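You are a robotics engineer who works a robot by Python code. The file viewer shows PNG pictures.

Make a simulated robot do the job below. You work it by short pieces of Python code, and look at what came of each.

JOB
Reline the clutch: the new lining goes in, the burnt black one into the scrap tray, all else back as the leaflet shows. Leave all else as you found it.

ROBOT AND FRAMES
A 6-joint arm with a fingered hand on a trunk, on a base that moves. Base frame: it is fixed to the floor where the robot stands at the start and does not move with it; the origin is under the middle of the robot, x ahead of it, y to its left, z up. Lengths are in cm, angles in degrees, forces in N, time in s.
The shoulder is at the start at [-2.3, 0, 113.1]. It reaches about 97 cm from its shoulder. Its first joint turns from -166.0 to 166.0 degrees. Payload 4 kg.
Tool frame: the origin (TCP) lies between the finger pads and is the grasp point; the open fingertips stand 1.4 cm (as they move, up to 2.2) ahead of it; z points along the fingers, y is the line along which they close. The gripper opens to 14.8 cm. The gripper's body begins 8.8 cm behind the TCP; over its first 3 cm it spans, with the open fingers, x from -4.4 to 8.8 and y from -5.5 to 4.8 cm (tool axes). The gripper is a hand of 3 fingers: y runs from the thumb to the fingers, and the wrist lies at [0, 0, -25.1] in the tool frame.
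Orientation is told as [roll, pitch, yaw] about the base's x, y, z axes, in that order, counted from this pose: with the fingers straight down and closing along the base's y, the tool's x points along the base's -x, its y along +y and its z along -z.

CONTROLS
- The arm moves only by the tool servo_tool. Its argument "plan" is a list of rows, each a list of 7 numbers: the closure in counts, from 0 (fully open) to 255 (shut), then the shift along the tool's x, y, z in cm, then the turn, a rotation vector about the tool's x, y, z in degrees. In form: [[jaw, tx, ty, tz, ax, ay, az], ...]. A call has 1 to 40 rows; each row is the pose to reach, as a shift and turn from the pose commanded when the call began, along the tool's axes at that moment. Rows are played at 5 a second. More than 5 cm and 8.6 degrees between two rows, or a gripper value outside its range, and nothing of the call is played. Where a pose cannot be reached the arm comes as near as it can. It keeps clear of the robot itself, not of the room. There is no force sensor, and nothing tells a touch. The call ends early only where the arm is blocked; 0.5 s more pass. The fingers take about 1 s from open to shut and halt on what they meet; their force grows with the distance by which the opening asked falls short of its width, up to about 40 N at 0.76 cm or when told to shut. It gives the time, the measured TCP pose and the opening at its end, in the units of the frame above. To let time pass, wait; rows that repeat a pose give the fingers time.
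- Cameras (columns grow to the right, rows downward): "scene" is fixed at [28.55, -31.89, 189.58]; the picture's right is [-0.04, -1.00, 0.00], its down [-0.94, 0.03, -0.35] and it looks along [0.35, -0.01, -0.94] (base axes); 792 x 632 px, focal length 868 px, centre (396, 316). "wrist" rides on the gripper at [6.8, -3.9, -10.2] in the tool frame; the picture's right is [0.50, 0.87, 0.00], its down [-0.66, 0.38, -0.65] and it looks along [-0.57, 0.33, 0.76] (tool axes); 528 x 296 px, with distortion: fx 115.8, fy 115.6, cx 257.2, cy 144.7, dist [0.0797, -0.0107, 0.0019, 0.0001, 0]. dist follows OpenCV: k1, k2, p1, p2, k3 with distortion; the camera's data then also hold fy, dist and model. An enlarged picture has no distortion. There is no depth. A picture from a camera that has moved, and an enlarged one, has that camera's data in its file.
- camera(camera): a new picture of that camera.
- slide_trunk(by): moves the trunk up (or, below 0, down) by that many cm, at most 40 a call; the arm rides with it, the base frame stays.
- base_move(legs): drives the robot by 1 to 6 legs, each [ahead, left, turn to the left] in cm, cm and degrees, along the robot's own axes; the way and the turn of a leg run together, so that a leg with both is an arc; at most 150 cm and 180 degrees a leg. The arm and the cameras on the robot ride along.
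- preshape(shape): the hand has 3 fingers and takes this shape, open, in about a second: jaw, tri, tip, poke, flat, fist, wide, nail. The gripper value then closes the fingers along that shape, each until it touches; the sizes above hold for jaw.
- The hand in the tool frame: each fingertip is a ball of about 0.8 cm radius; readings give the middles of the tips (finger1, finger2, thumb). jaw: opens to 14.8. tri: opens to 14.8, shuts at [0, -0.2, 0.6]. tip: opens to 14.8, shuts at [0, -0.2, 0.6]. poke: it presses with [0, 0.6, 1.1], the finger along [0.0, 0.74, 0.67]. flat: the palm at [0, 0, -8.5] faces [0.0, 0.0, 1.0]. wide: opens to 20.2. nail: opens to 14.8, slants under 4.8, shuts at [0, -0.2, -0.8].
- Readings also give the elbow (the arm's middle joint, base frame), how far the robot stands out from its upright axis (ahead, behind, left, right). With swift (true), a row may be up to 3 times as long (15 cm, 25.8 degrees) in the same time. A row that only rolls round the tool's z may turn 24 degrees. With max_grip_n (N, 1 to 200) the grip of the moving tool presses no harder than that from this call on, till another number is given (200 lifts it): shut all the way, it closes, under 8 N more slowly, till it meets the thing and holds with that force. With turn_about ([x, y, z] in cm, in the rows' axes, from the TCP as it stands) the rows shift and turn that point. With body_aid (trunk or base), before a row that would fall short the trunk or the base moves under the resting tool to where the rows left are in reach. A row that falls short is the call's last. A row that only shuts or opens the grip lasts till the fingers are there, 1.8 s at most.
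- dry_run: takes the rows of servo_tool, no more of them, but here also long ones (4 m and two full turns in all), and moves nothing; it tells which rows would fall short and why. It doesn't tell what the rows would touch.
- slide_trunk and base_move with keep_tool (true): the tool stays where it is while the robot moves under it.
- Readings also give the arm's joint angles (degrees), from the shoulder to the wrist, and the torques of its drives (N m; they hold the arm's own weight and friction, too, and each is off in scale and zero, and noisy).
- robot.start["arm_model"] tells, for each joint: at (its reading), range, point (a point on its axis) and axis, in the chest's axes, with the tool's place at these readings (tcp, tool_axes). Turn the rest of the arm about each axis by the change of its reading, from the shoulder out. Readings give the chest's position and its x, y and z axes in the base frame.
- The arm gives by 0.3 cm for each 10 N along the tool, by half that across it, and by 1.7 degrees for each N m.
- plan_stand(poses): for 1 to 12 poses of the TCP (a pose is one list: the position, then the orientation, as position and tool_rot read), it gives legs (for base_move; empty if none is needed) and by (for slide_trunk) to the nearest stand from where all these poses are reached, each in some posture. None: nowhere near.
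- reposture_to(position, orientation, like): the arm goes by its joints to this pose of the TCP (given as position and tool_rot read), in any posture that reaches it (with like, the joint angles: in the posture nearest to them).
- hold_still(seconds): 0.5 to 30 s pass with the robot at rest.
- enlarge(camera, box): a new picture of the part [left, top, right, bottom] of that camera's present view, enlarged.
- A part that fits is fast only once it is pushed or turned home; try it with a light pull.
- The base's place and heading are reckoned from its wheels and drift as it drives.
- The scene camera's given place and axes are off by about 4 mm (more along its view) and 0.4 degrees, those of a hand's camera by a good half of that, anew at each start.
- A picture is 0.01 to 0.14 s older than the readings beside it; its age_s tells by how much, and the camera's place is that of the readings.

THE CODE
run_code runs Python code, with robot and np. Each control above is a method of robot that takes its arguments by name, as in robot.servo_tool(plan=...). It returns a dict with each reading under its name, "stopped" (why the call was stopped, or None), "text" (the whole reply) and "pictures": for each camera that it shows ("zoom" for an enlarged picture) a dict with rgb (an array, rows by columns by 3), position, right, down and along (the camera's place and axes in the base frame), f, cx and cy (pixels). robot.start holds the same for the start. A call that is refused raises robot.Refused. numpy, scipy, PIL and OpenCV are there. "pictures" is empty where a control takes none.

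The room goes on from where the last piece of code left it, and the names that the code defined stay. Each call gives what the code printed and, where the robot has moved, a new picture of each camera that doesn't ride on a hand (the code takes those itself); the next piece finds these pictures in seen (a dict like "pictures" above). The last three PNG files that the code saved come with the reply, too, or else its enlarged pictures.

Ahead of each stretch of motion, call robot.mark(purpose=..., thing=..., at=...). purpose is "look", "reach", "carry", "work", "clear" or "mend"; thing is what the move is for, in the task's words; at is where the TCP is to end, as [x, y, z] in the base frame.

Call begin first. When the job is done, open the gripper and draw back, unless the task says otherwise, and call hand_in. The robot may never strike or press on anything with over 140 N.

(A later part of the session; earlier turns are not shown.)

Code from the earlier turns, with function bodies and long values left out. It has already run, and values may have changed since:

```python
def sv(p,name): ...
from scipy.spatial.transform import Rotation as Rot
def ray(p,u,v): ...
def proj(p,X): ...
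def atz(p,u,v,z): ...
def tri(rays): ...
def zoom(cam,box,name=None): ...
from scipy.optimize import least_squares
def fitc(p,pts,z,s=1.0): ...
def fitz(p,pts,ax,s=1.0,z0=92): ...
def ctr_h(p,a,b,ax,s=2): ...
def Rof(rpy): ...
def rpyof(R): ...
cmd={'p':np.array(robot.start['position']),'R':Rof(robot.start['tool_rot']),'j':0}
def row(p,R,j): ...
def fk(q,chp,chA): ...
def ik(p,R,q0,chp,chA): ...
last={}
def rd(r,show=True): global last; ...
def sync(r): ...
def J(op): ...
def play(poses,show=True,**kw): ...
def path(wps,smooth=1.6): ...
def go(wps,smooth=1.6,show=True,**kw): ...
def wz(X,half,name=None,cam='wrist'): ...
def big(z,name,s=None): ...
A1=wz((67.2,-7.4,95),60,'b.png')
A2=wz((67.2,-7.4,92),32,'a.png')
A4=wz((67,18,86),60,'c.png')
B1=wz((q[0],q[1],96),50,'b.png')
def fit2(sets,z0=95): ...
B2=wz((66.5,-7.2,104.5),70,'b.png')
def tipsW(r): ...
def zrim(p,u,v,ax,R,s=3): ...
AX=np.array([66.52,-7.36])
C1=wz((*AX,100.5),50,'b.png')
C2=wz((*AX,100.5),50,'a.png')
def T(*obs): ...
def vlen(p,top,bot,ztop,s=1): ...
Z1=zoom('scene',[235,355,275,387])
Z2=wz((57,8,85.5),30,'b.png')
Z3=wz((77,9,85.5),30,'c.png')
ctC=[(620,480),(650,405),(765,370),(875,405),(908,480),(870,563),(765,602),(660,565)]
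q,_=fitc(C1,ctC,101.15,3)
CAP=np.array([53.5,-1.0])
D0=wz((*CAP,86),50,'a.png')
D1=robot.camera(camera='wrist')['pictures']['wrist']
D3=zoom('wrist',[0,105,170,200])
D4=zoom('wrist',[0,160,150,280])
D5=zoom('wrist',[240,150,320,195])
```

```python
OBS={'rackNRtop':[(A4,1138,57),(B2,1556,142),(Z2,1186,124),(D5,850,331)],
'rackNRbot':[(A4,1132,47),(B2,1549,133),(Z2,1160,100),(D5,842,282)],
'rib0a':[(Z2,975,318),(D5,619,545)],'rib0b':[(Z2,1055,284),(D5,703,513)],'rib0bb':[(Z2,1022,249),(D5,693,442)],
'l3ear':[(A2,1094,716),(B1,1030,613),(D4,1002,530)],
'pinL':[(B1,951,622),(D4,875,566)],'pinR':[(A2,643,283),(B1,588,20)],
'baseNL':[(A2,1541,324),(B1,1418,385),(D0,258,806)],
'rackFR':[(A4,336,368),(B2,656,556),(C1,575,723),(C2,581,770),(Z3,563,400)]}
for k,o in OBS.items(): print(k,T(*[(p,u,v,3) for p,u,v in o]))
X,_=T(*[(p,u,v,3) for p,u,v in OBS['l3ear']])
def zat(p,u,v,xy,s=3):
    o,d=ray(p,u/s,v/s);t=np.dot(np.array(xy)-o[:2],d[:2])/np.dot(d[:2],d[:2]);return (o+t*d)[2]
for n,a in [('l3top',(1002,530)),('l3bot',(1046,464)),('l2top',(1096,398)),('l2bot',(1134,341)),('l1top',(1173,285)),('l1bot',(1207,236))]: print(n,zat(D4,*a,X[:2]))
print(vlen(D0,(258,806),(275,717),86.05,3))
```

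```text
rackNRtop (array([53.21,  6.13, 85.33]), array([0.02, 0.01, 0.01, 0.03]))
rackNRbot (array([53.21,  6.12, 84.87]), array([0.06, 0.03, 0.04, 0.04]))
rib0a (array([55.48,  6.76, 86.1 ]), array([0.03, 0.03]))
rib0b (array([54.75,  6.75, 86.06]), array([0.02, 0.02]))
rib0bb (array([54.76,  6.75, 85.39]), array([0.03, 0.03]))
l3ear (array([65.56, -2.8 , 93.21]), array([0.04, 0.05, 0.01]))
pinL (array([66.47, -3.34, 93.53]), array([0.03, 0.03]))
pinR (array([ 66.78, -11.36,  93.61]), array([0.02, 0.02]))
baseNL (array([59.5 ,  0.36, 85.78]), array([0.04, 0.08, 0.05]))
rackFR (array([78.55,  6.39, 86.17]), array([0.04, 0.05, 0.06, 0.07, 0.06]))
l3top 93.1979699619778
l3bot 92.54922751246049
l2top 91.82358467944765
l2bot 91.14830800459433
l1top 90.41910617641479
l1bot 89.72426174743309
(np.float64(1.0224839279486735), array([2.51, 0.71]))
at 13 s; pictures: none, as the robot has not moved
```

```python
r=go([((*CAP,86.4),None,None,0.3)],smooth=0.5)
CAPpose=dict(last)
robot.mark(purpose='clear',thing='yellow cap',at=[*CAP,92])
r=play([(cmd['p'],cmd['R'],J(3.4))])
E0=wz((*CAP,86),50,'a.png')
AX=np.array([66.5,-7.33])
robot.mark(purpose='reach',thing='knurled nut',at=[*AX,99.2])
r=go([((*CAP,90),None,None,2.5),((56,-2,103.5),-8,J(4.5),3.5),((*AX,104.5),-48,J(5),3),((*AX,102.5),-58.4,None,2)])
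E1=wz((*AX,98),50,'b.png')
E2=wz((*CAP,86),30,'c.png','scene')
try: print(robot.dry_run(plan=[[100,0,0,-0.04,0,0,-23]])['text'])
except Exception as e: print(e)
```

```text
t 13.4 pos [53.62, -1.18, 86.47] rot [-0.1, 0.1, 31.6] open 1.52 stop None | err [ 0.12 -0.18  0.07]
   tips [[1.19, 0.74, 0.47], [-1.3, 0.63, 0.51], [0.09, -1.62, 0.57]] q [-21.3, 25.3, 0.0, 128.1, -8.1, 20.0, -92.6] tq [-0.73, -13.25, -0.06, -2.28, -0.01, -0.09, -0.01]
t 14.7 pos [53.58, -1.09, 86.33] rot [-0.1, 0.1, 31.6] open 3.62 stop None | err [ 0.08 -0.09 -0.07]
   tips [[1.59, 0.92, 0.29], [-1.6, 0.85, 0.3], [-0.01, -2.19, 0.42]] q [-21.3, 25.5, 0.0, 128.1, -8.2, 19.8, -92.5] tq [-0.72, -14.6, -0.31, -2.8, 0.06, -0.01, -0.11]
t 18.4 pos [66.52, -7.45, 102.47] rot [-0.1, 0.1, -58.5] open 4.87 stop None | err [ 0.02 -0.12 -0.03]
   tips [[2.94, 1.64, 0.64], [-2.89, 1.62, 0.58], [-0.03, -3.2, 0.64]] q [-9.1, 18.1, 0.0, 101.8, -1.3, 53.1, -21.4] tq [-0.5, -15.92, 0.07, -6.14, 0.09, 0.04, -0.08]
every row is in reach
fingertips at the last pose, as now bent (base frame): [[65.1, -4.4, 101.8], [69.8, -7.7, 101.9], [64.7, -10.0, 101.9]]
at 18 s; pictures: scene, a.png, b.png, c.png
```

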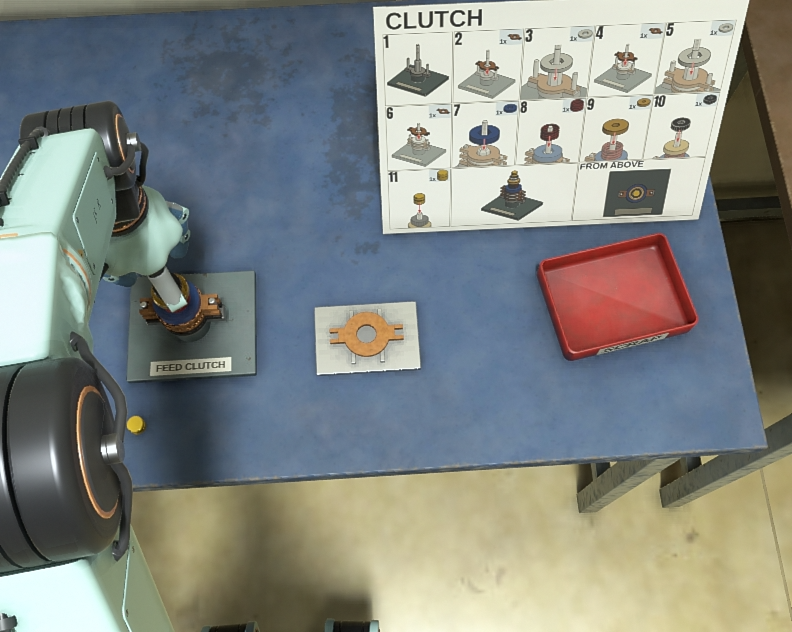

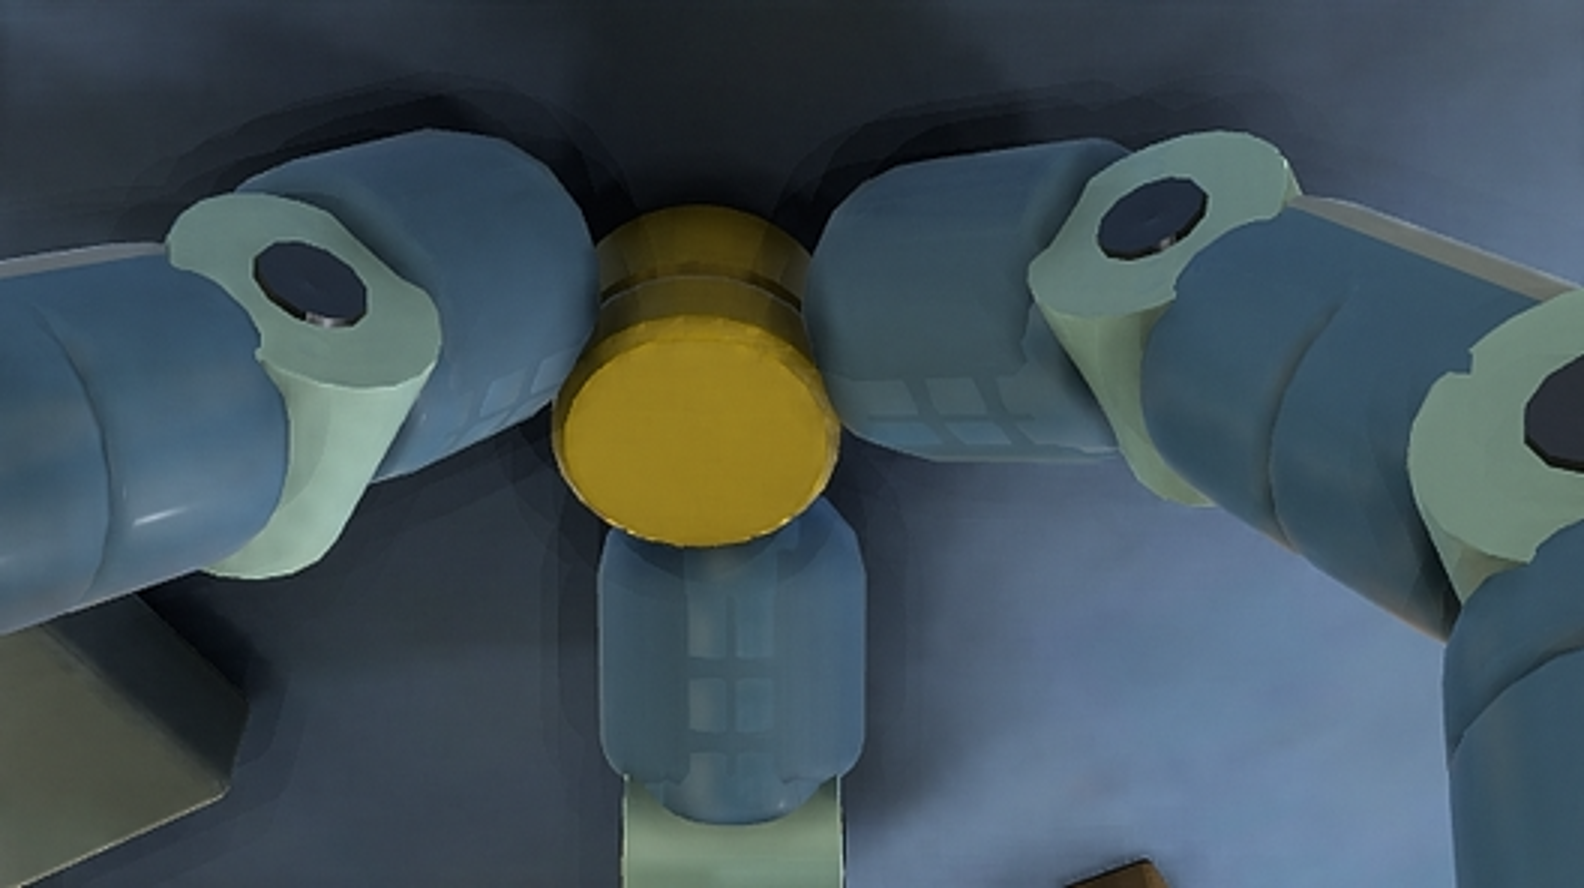

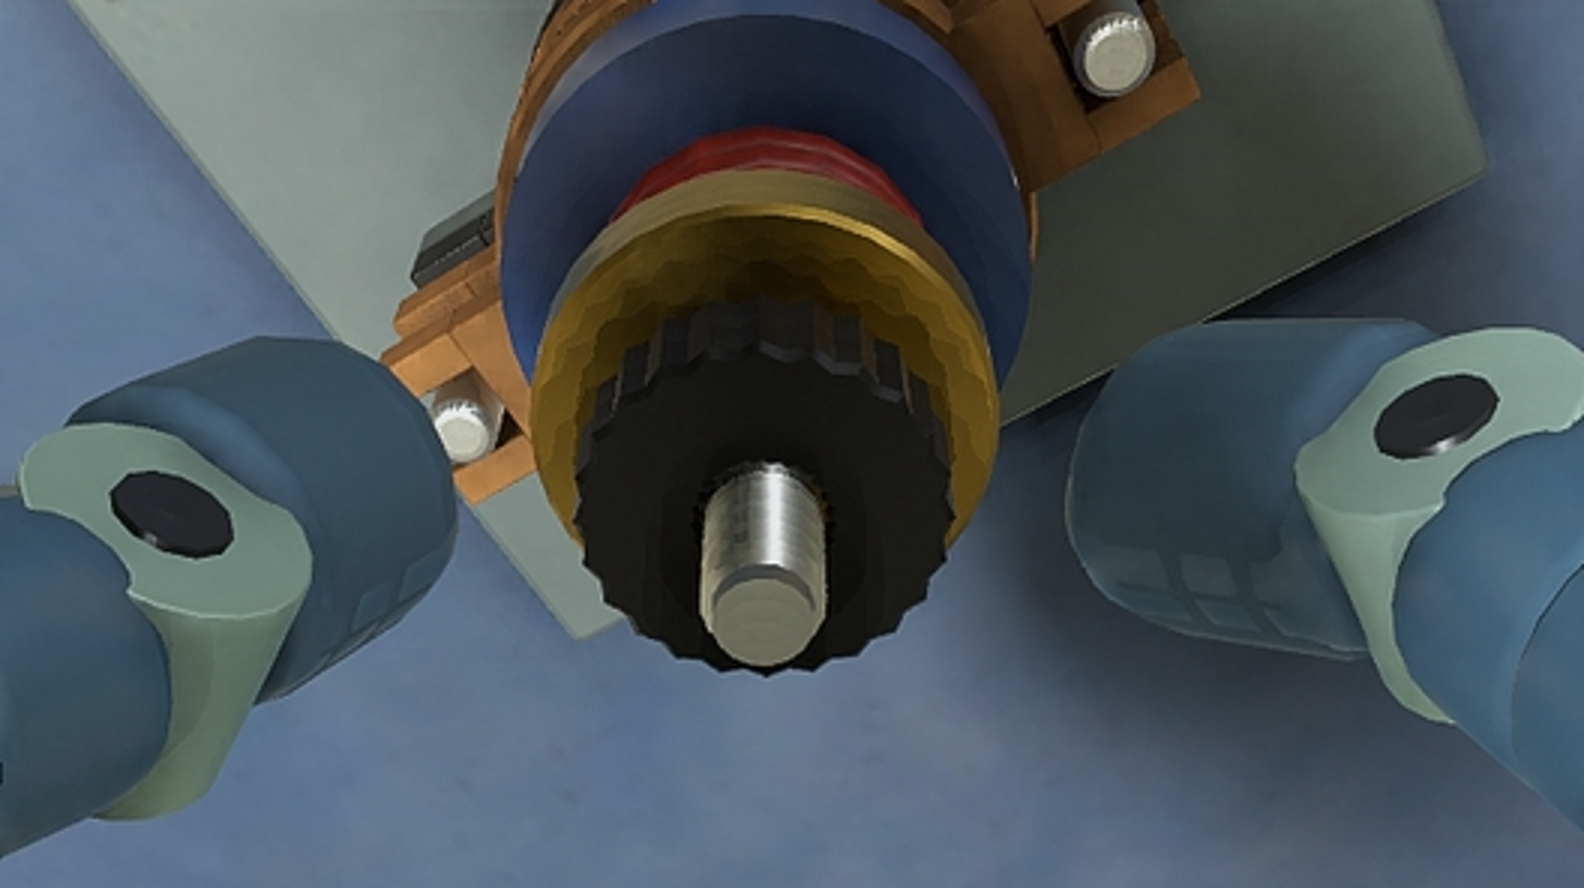

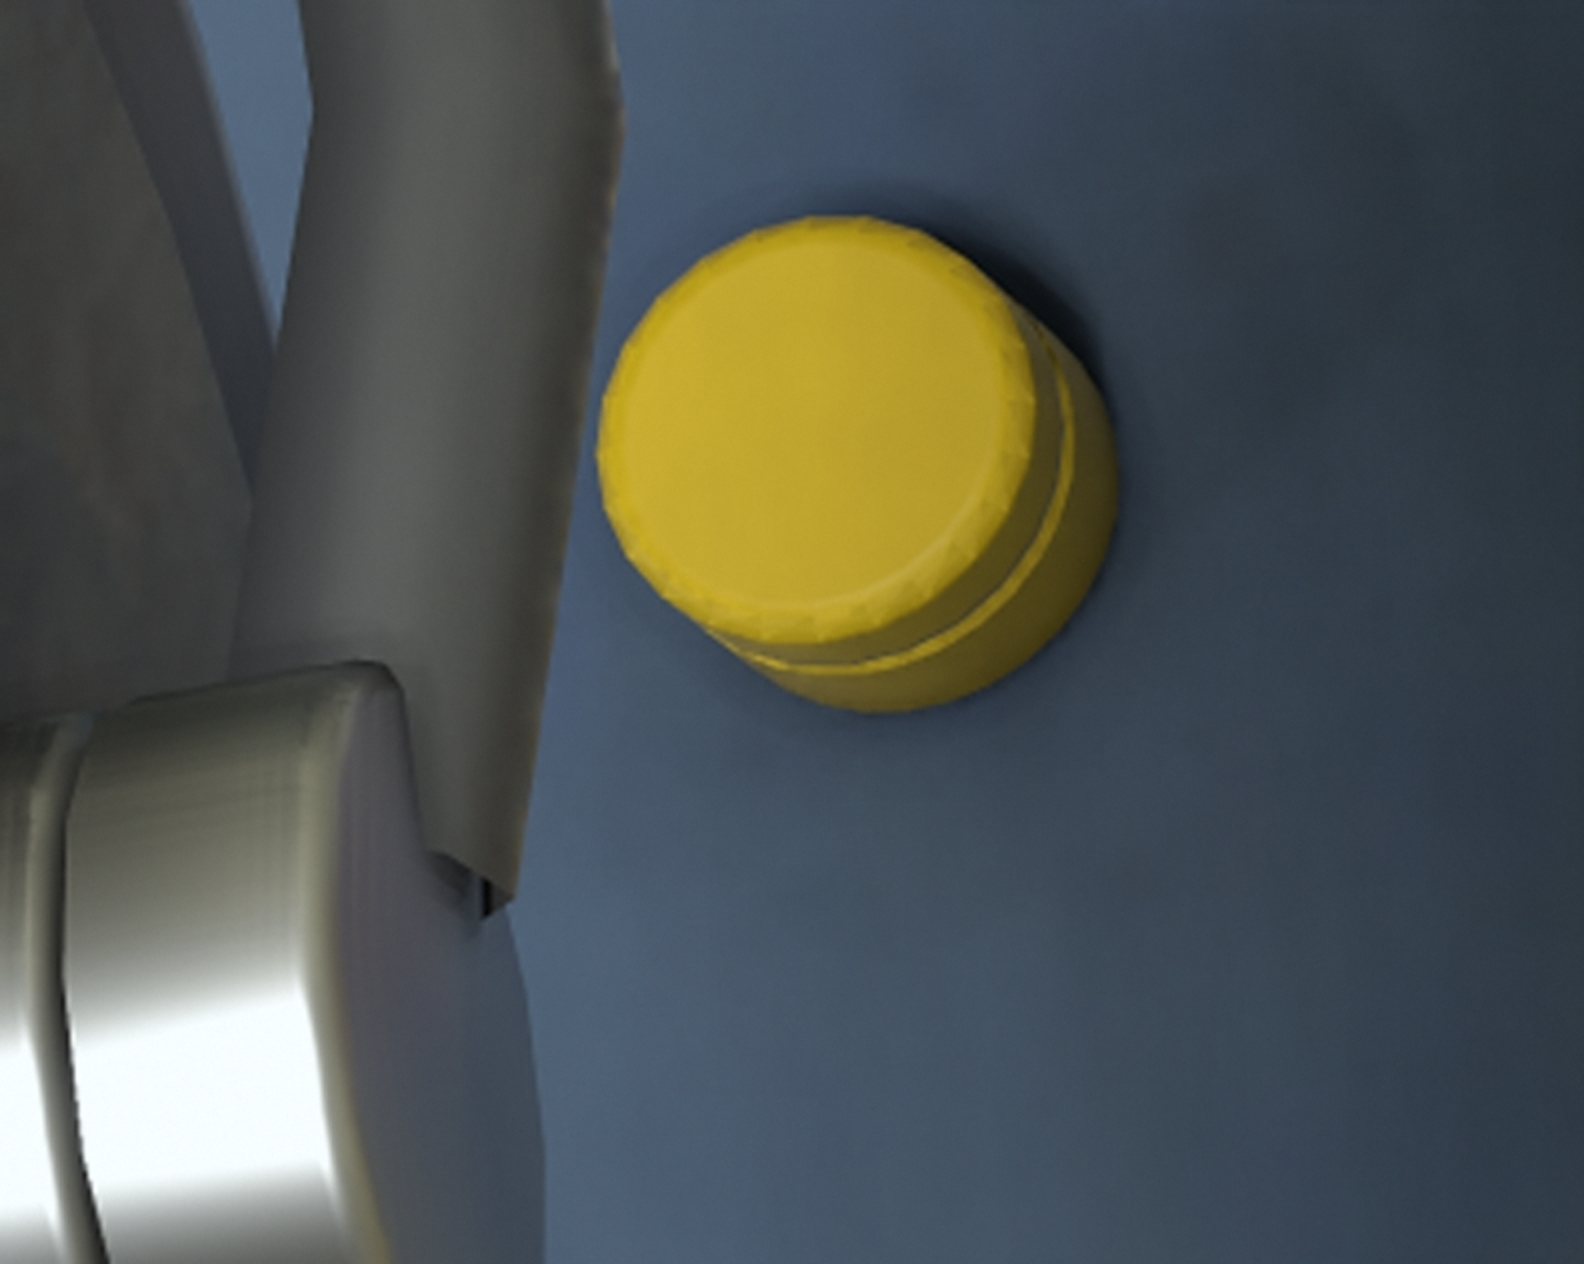

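```python
E3=wz((*AX,92),75,'a.png')
OBS['pinL'].append((E1,1116,58));OBS['pinR'].append((E1,462,432))
OBS['baseFR']=[(A1,392,65),(E1,578,637)]
CAL=np.zeros(6)
def cal(p,c=None):
    c=CAL if c is None else c
    A=np.array([p['right'],p['down'],p['along']],float).T
    U,_,Vt=np.linalg.svd(A);A=U@Vt
    B=A@Rot.from_rotvec(np.radians(c[3:])).as_matrix()
    q=dict(p);q['position']=np.array(p['position'])+A@c[:3];q['right'],q['down'],q['along']=B.T
    return q
def BA(OBS,extra=None):
    keys=list(OBS);X0=[T(*[(p,u,v,3) for p,u,v in OBS[k]])[0] for k in keys]
    def f(x):
        c=x[:6];res=[c[:3]/0.25,c[3:]/0.25]
        for i,k in enumerate(keys):
            X=x[6+3*i:9+3*i]
            for p,u,v in OBS[k]:
                o,d=ray(cal(p,c),u/3,v/3);res.append(np.cross(X-o,d)/(0.04+0.001*np.linalg.norm(X-o)))
        if extra: res.append(extra(c,{k:x[6+3*i:9+3*i] for i,k in enumerate(keys)}))
        return np.concatenate(res)
    r=least_squares(f,np.r_[np.zeros(6),np.concatenate(X0)])
    cov=np.linalg.inv(r.jac.T@r.jac)
    print('cal',r.x[:6],'sd',np.sqrt(np.diag(cov))[:6],'cost',r.cost,len(r.fun))
    return r.x[:6],{k:r.x[6+3*i:9+3*i] for i,k in enumerate(keys)}
CAL,PT=BA(OBS)
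for k,v in PT.items(): print(k,v)
AXp=(PT['pinL']+PT['pinR'])/2;print(AXp,np.degrees(np.arctan2(*(PT['pinR']-PT['pinL'])[:2]*[1,-1])))
print('spindle top',zat(cal(E1),763,621,AXp[:2]),atz(cal(E1),763/3,621/3,100.7))
print(fitc(cal(C1),ctC,101.1,3))
```

```text
cal [ 0.04 -0.12 -0.11  0.13  0.06  0.17] sd [0.06 0.17 0.19 0.13 0.11 0.11] cost 3.6425148190666867 105
rackNRtop [53.05  5.96 85.36]
rackNRbot [53.04  5.96 84.89]
rib0a [55.32  6.59 86.12]
rib0b [54.6   6.58 86.08]
rib0bb [54.61  6.58 85.42]
l3ear [65.4  -2.95 93.16]
pinL [66.33 -3.5  93.49]
pinR [ 66.62 -11.49  93.48]
baseNL [59.32  0.19 85.78]
rackFR [78.47  6.34 85.94]
baseFR [ 73.57 -15.1   85.87]
[66.47 -7.49 93.49] 2.1090087154181267
spindle top 100.41212978525417 [ 66.3   -7.42 100.7 ]
(array([66.53, -7.66,  1.01]), np.float64(0.0269152565159122))
at 18 s; pictures: a.png
```

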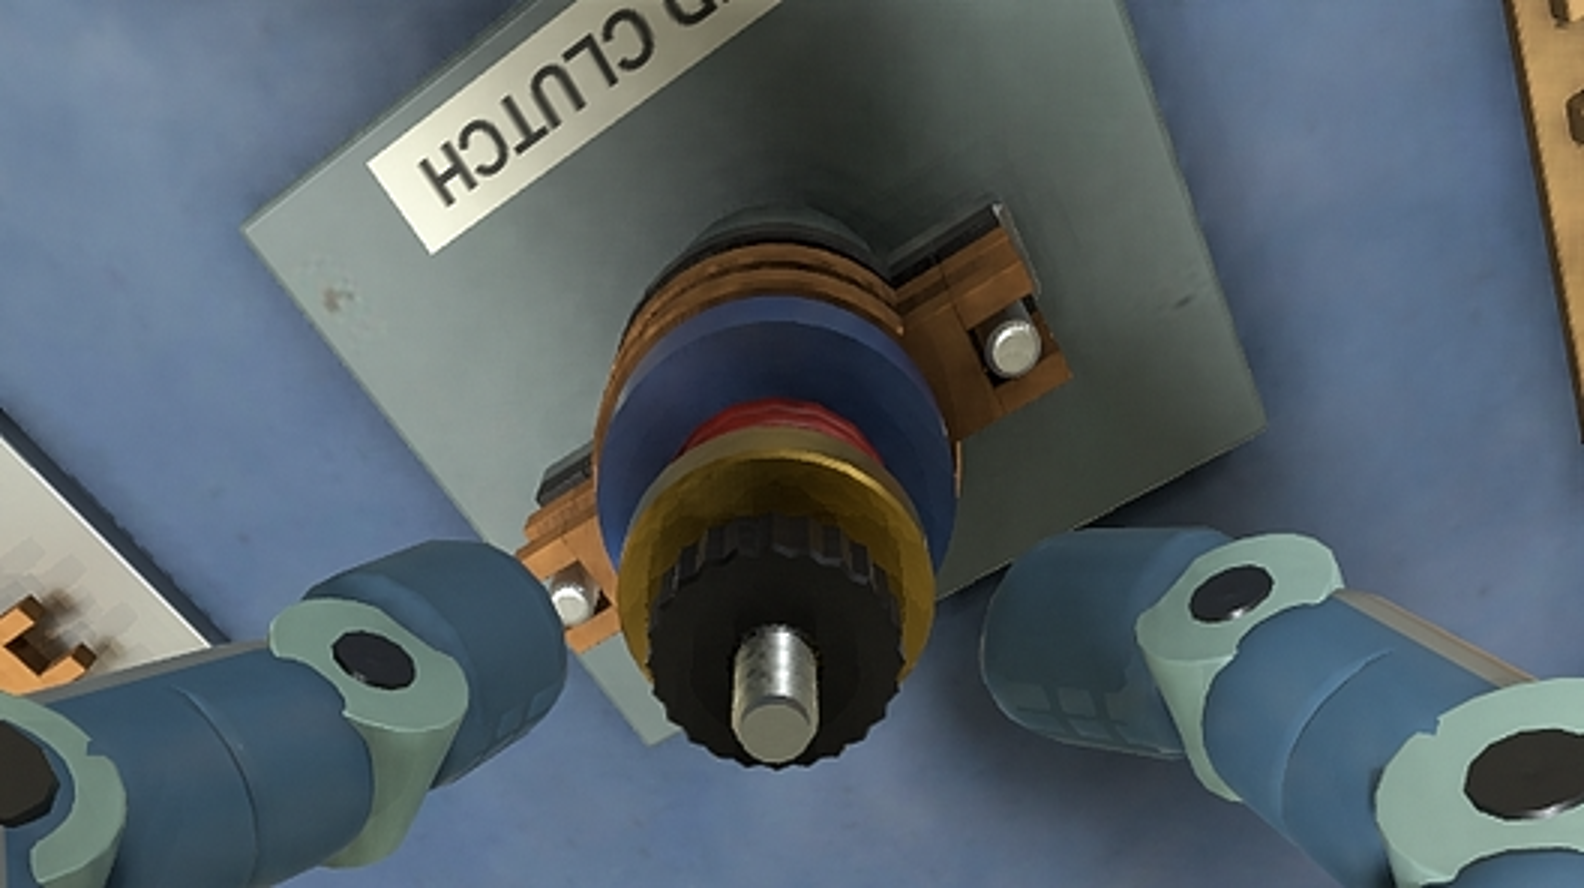

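```python
r=go([((*AX,99.2),None,None,1.6)],smooth=1.0)
F0=wz((*AX,98.8),50)
r=play([(cmd['p'],cmd['R'],255)],max_grip_n=20)
print(tipsW(r),tipsW(r).mean(0))
F1=wz((*AX,98.8),50,'a.png')
def spin(dyaw,dz=0.,j=None,step=23.,**kw):
    y0=cmd['yaw'];p0=cmd['p'].copy();j=cmd['j'] if j is None else j
    n=int(np.ceil(abs(dyaw)/step+1.0));w=np.ones(n);w[0]=w[-1]=0.5
    if n<=2: w[:]=1
    s=np.cumsum(w)/w.sum()
    r=play([(p0+[0,0,dz*k],Rof([0,0,y0+dyaw*k]),j) for k in s],**kw);cmd['yaw']=y0+dyaw;return r
robot.mark(purpose='work',thing='knurled nut',at=[*AX,99.3])
r=spin(144,0.12,step=16)
print(tipsW(r),tipsW(r).mean(0))
F2=wz((*AX,98.8),50,'b.png')
```

```text
t 19.5 pos [66.56, -7.42, 99.0] rot [0.0, 0.1, -58.6] open 4.87 stop None | err [ 0.06 -0.09 -0.2 ]
   tips [[2.94, 1.64, 0.64], [-2.89, 1.62, 0.58], [-0.03, -3.2, 0.64]] q [-9.1, 20.9, 0.0, 103.6, -1.5, 48.4, -21.3] tq [0.15, -17.46, 0.09, -5.75, 0.06, 0.06, -0.1]
t 20.8 pos [66.63, -7.31, 99.13] rot [0.2, 0.1, -58.5] open 2.54 stop None | err [ 0.13  0.02 -0.07]
   tips [[1.92, 1.04, 0.6], [-1.8, 0.94, 0.73], [0.06, -2.22, 0.63]] q [-9.1, 20.8, 0.0, 103.6, -1.4, 48.3, -21.3] tq [0.87, -15.23, -0.03, -4.7, -0.01, 0.3, -0.08]
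[[66.51 -5.13 98.54]
 [68.37 -8.35 98.4 ]
 [64.71 -8.42 98.49]] [66.53 -7.3  98.48]
t 23.3 pos [67.11, -6.97, 99.04] rot [-0.3, 0.4, 85.8] open 0.82 stop None | err [ 0.61  0.36 -0.28]
   tips [[-1.5, 1.11, -0.6], [-0.67, -0.98, -0.13], [0.03, -1.32, 0.52]] q [-9.6, 21.2, 0.0, 103.0, -2.2, 48.2, -164.5] tq [3.38, -15.6, 0.38, -0.53, -0.98, 3.43, -0.04]
[[66.11 -5.39 99.62]
 [68.14 -6.37 99.17]
 [68.43 -7.1  98.53]] [67.56 -6.29 99.11]
at 23 s; pictures: scene, a.png, b.png
```

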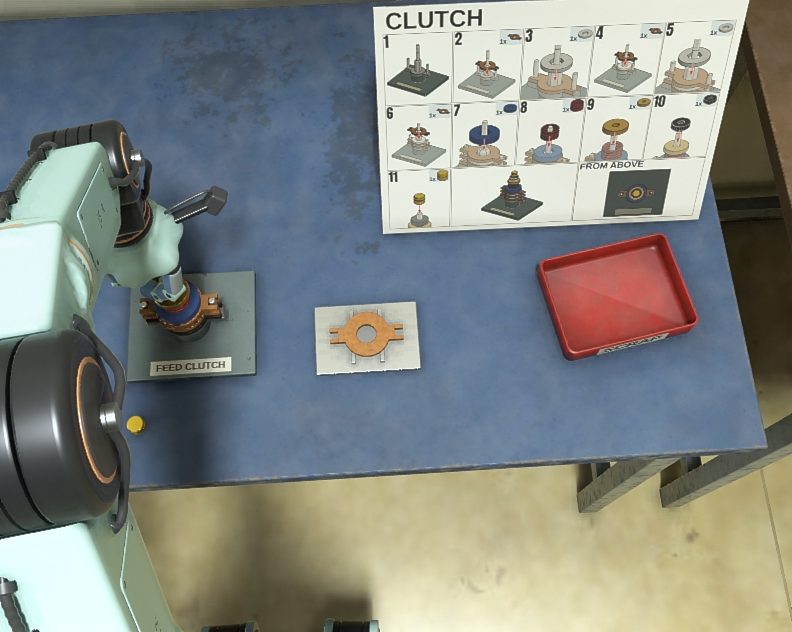

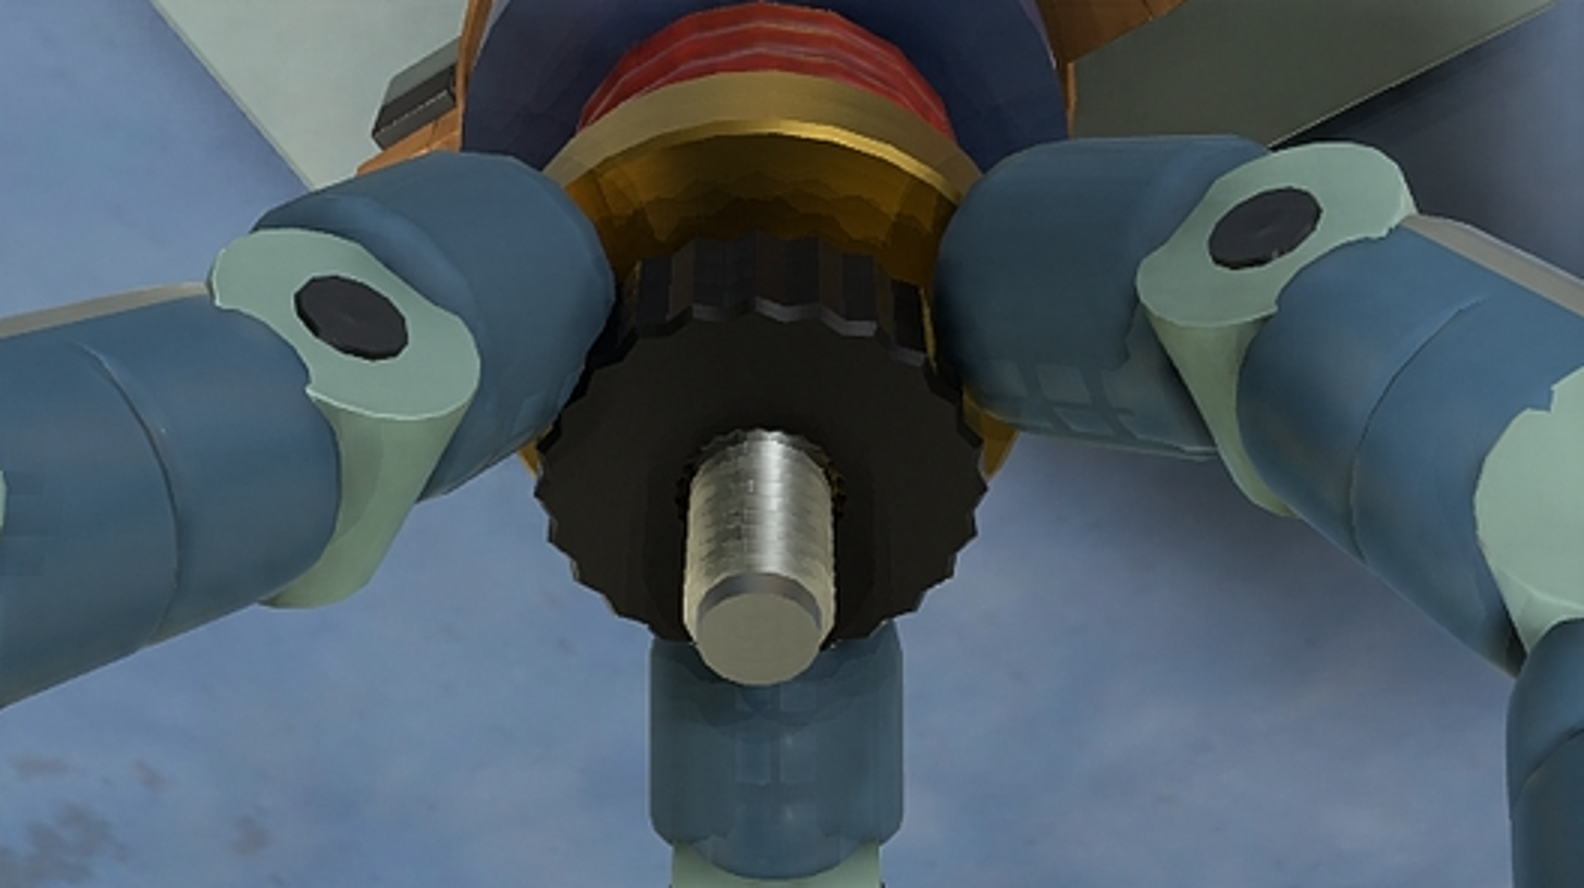

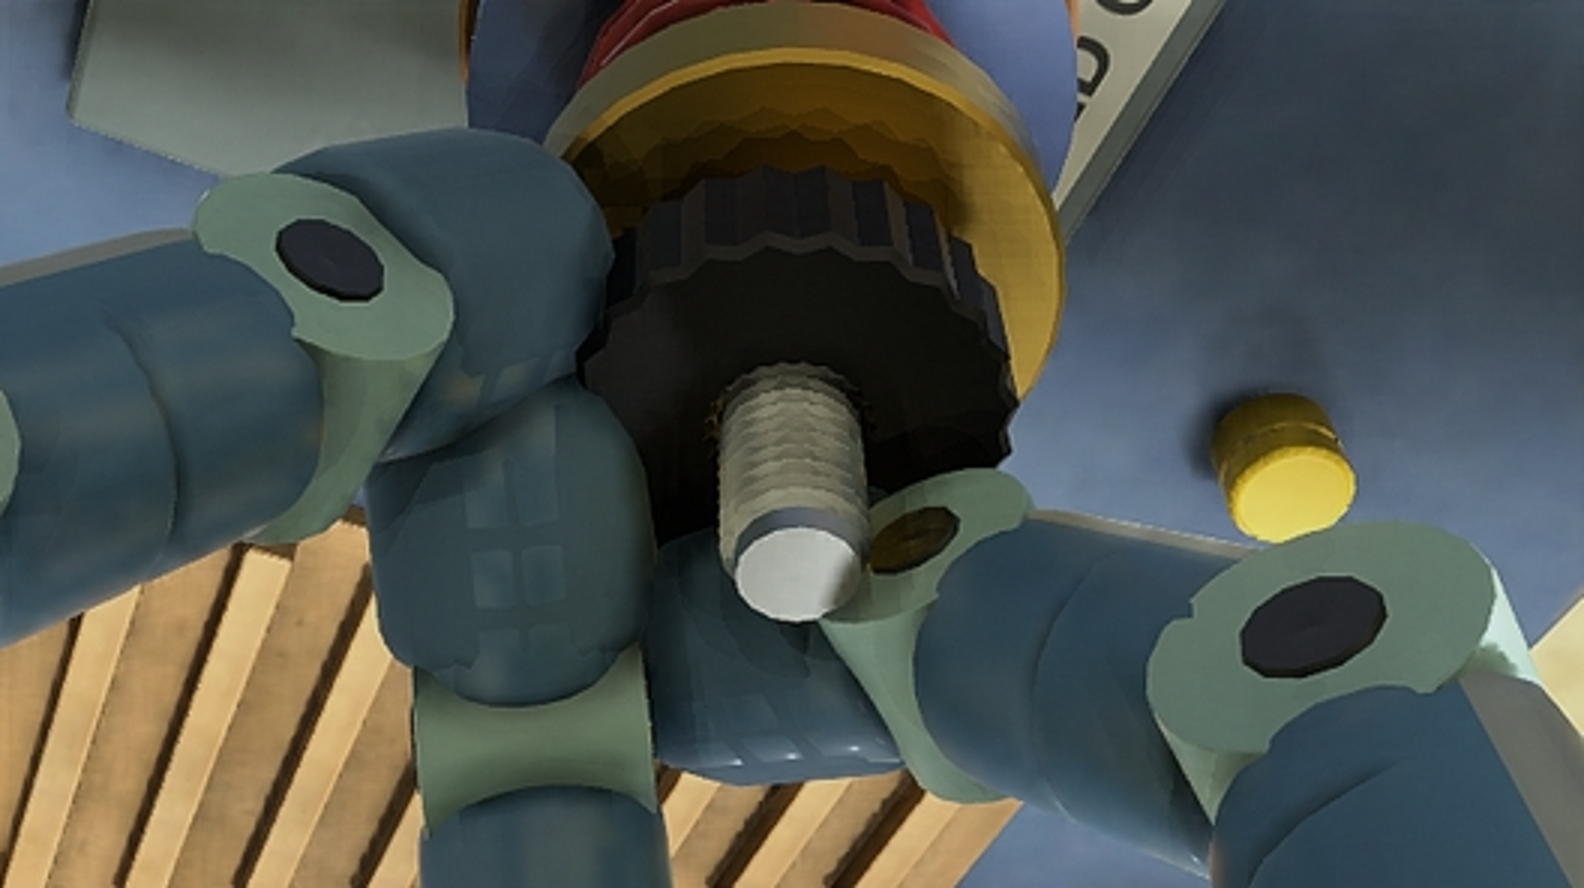

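```python
G0=robot.camera(camera='wrist')['pictures']['wrist'];big(G0,'a.png',3)
G1=wz((*AX,99.7),20,'b.png')
G2=wz((*AX,100),45,'c.png','scene')
print(last['text'])
```

```text
t: 23.3
position: [67.11, -6.97, 99.04]
tool_rot: [-0.3, 0.4, 85.8]
opening: 0.82
shape: jaw
fingertips: [[-1.5, 1.11, -0.6], [-0.67, -0.98, -0.13], [0.03, -1.32, 0.52]]
joint angles: [-9.6, 21.2, 0.0, 103.0, -2.2, 48.2, -164.5]
joint torques: [3.38, -15.6, 0.38, -0.53, -0.98, 3.43, -0.04]
elbow: [38.77, -12.26, 144.29]
joints allow a turn about the tool's z of: [330.0, 0.0]
trunk travel left (down, up): [-28.0, 3.7]
robot x, y, heading: [20.48, -15.17, 0.3]
stands out: [53.0, 27.3, 36.9, 26.0]
chest position: [14.95, -14.98, 113.51]
chest axes: [[0.9917, 0.0031, -0.1284], [-0.0033, 1.0, -0.001], [0.1284, 0.0014, 0.9917]]
at 23 s; pictures: a.png, b.png, c.png
```

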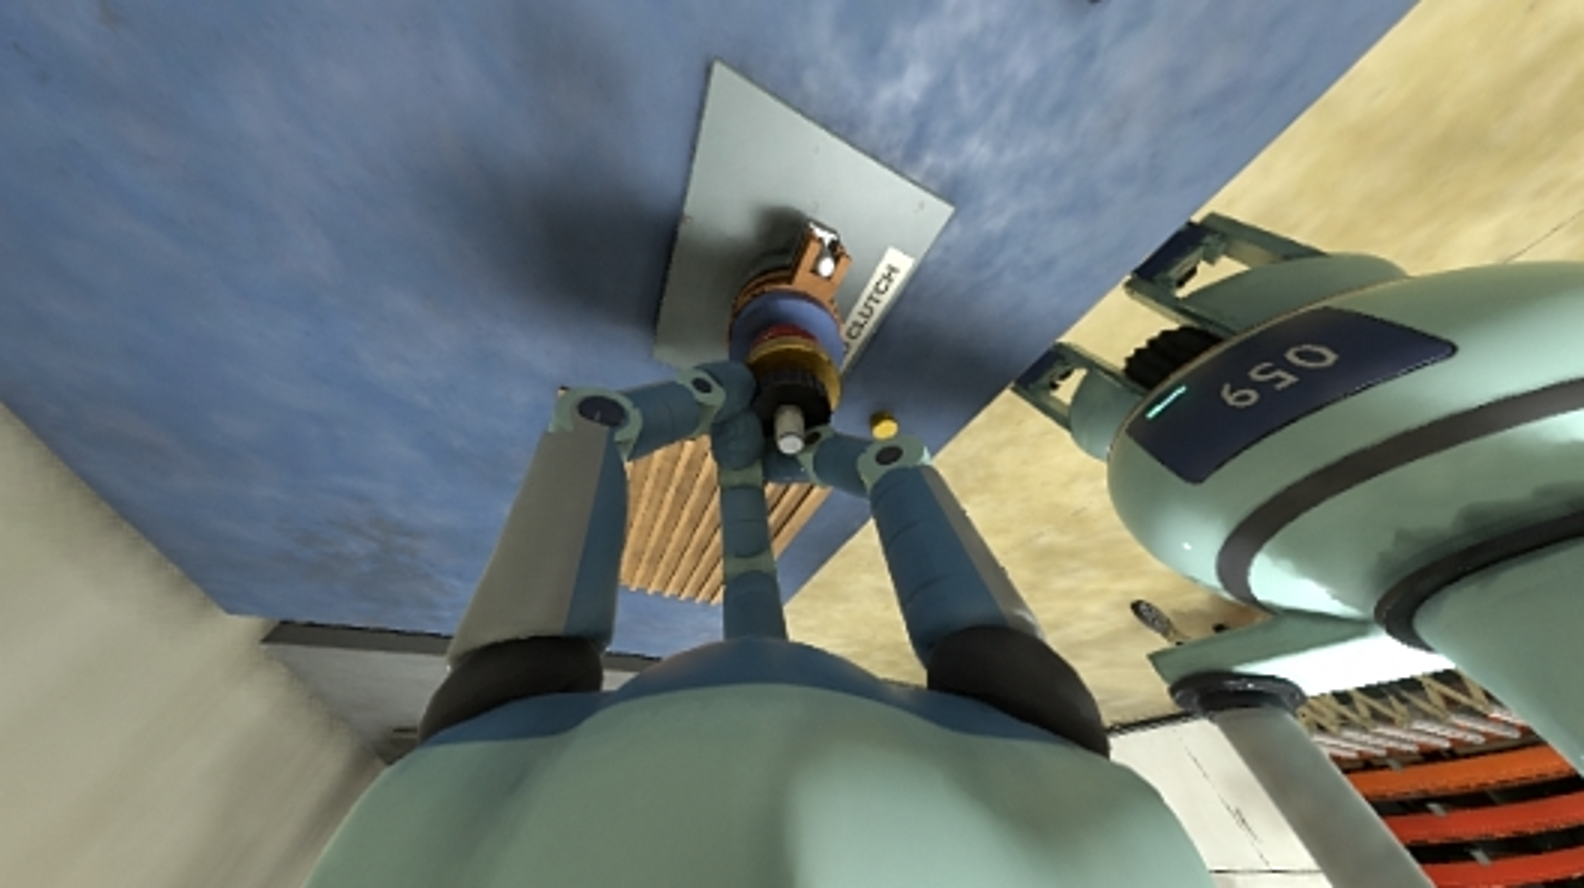

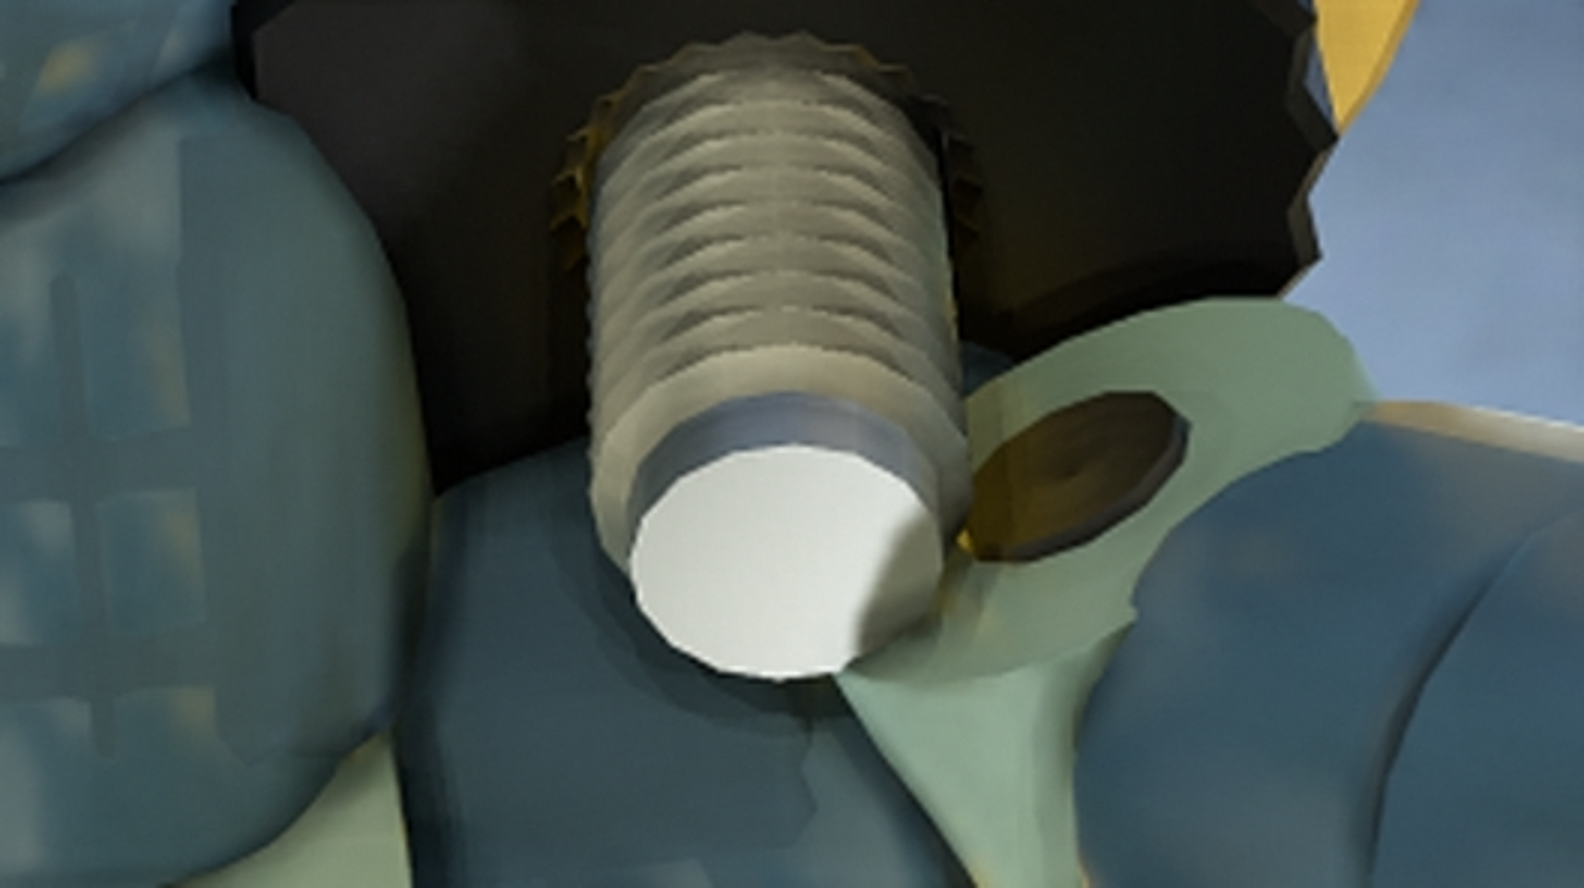

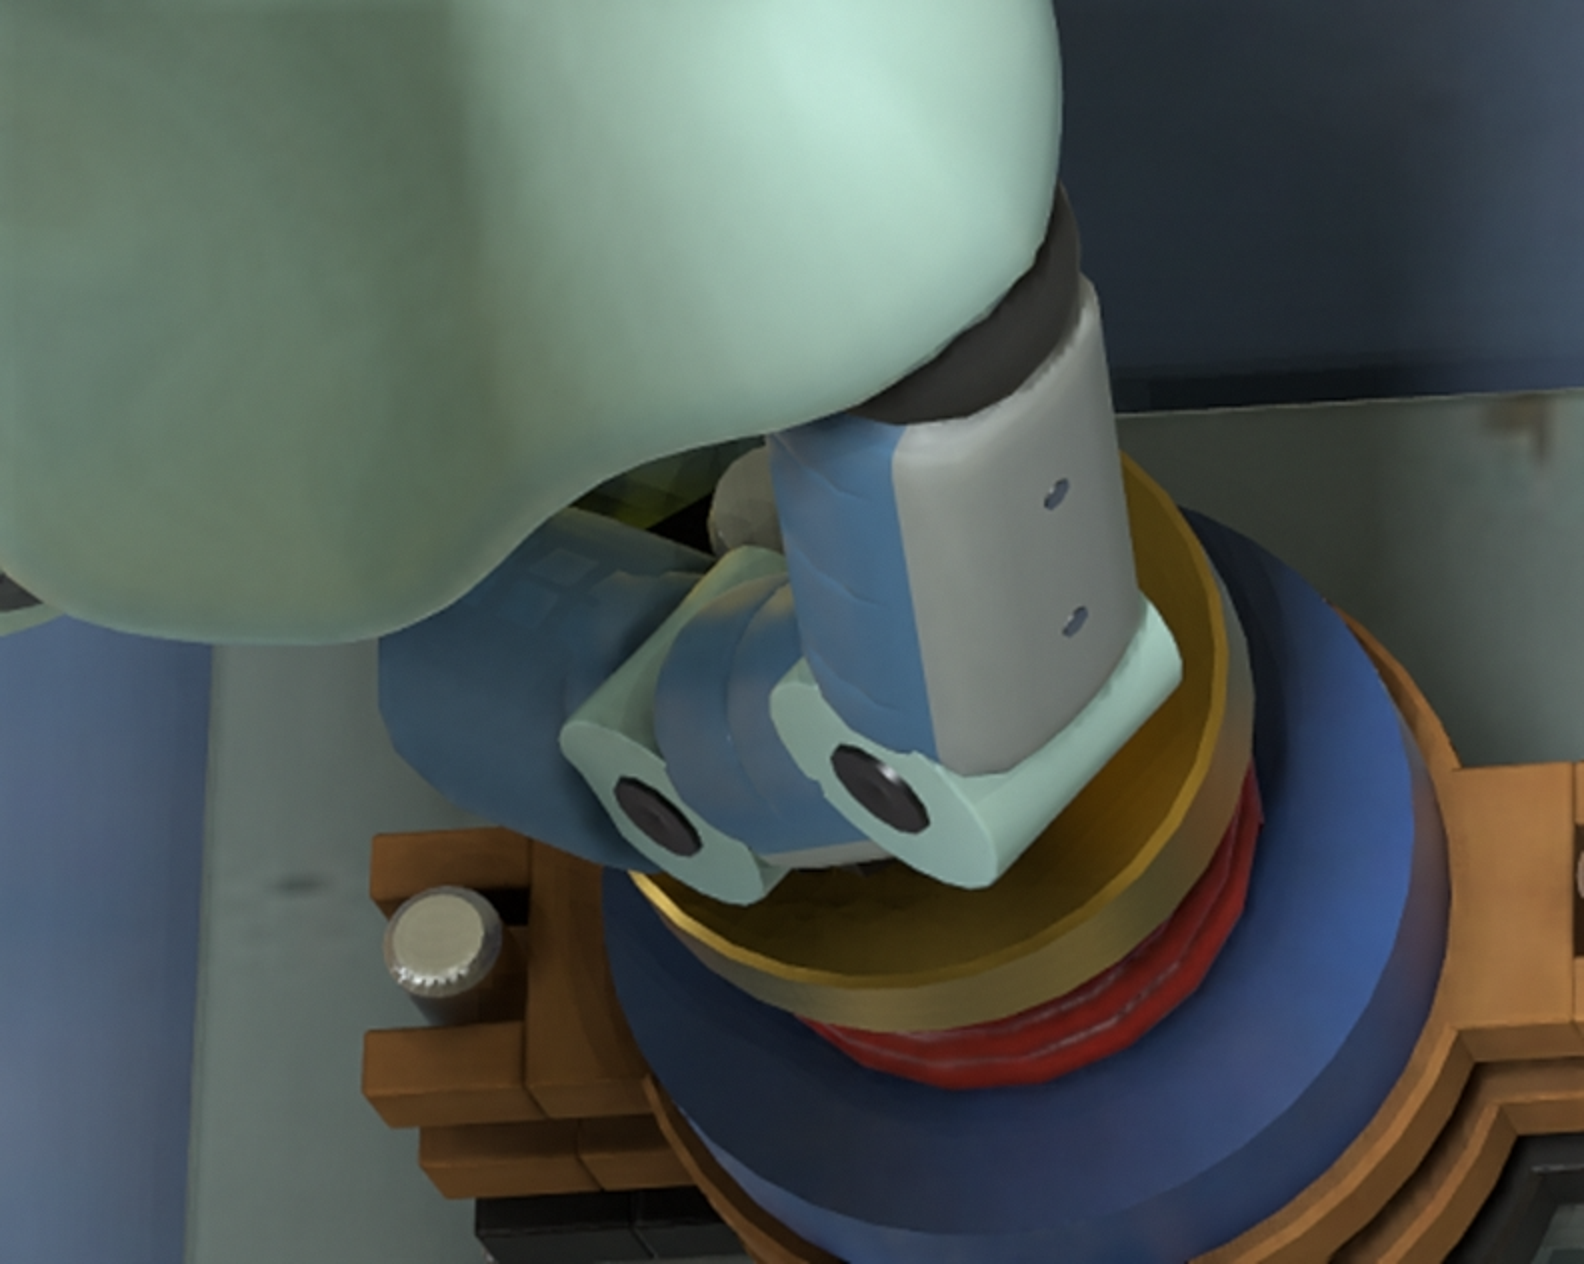

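```python
robot.mark(purpose='mend',thing='knurled nut',at=[*AX,99.3])
r=play([(cmd['p'],cmd['R'],J(5.0))])
H0=wz((*AX,98.8),50,'a.png')
H1=wz((*AX,90),110,'b.png')
```

```text
t 25.2 pos [66.66, -7.2, 99.24] rot [0.1, 0.4, 85.3] open 5.12 stop None | err [ 0.16  0.13 -0.08]
   tips [[2.87, 1.66, 0.62], [-2.86, 1.66, 0.65], [-0.01, -3.3, 0.63]] q [-9.4, 20.9, 0.0, 103.4, -2.0, 48.7, -164.6] tq [-0.28, -16.53, 0.01, -6.03, 0.05, 0.11, 0.04]
at 25 s; pictures: scene, a.png, b.png
```

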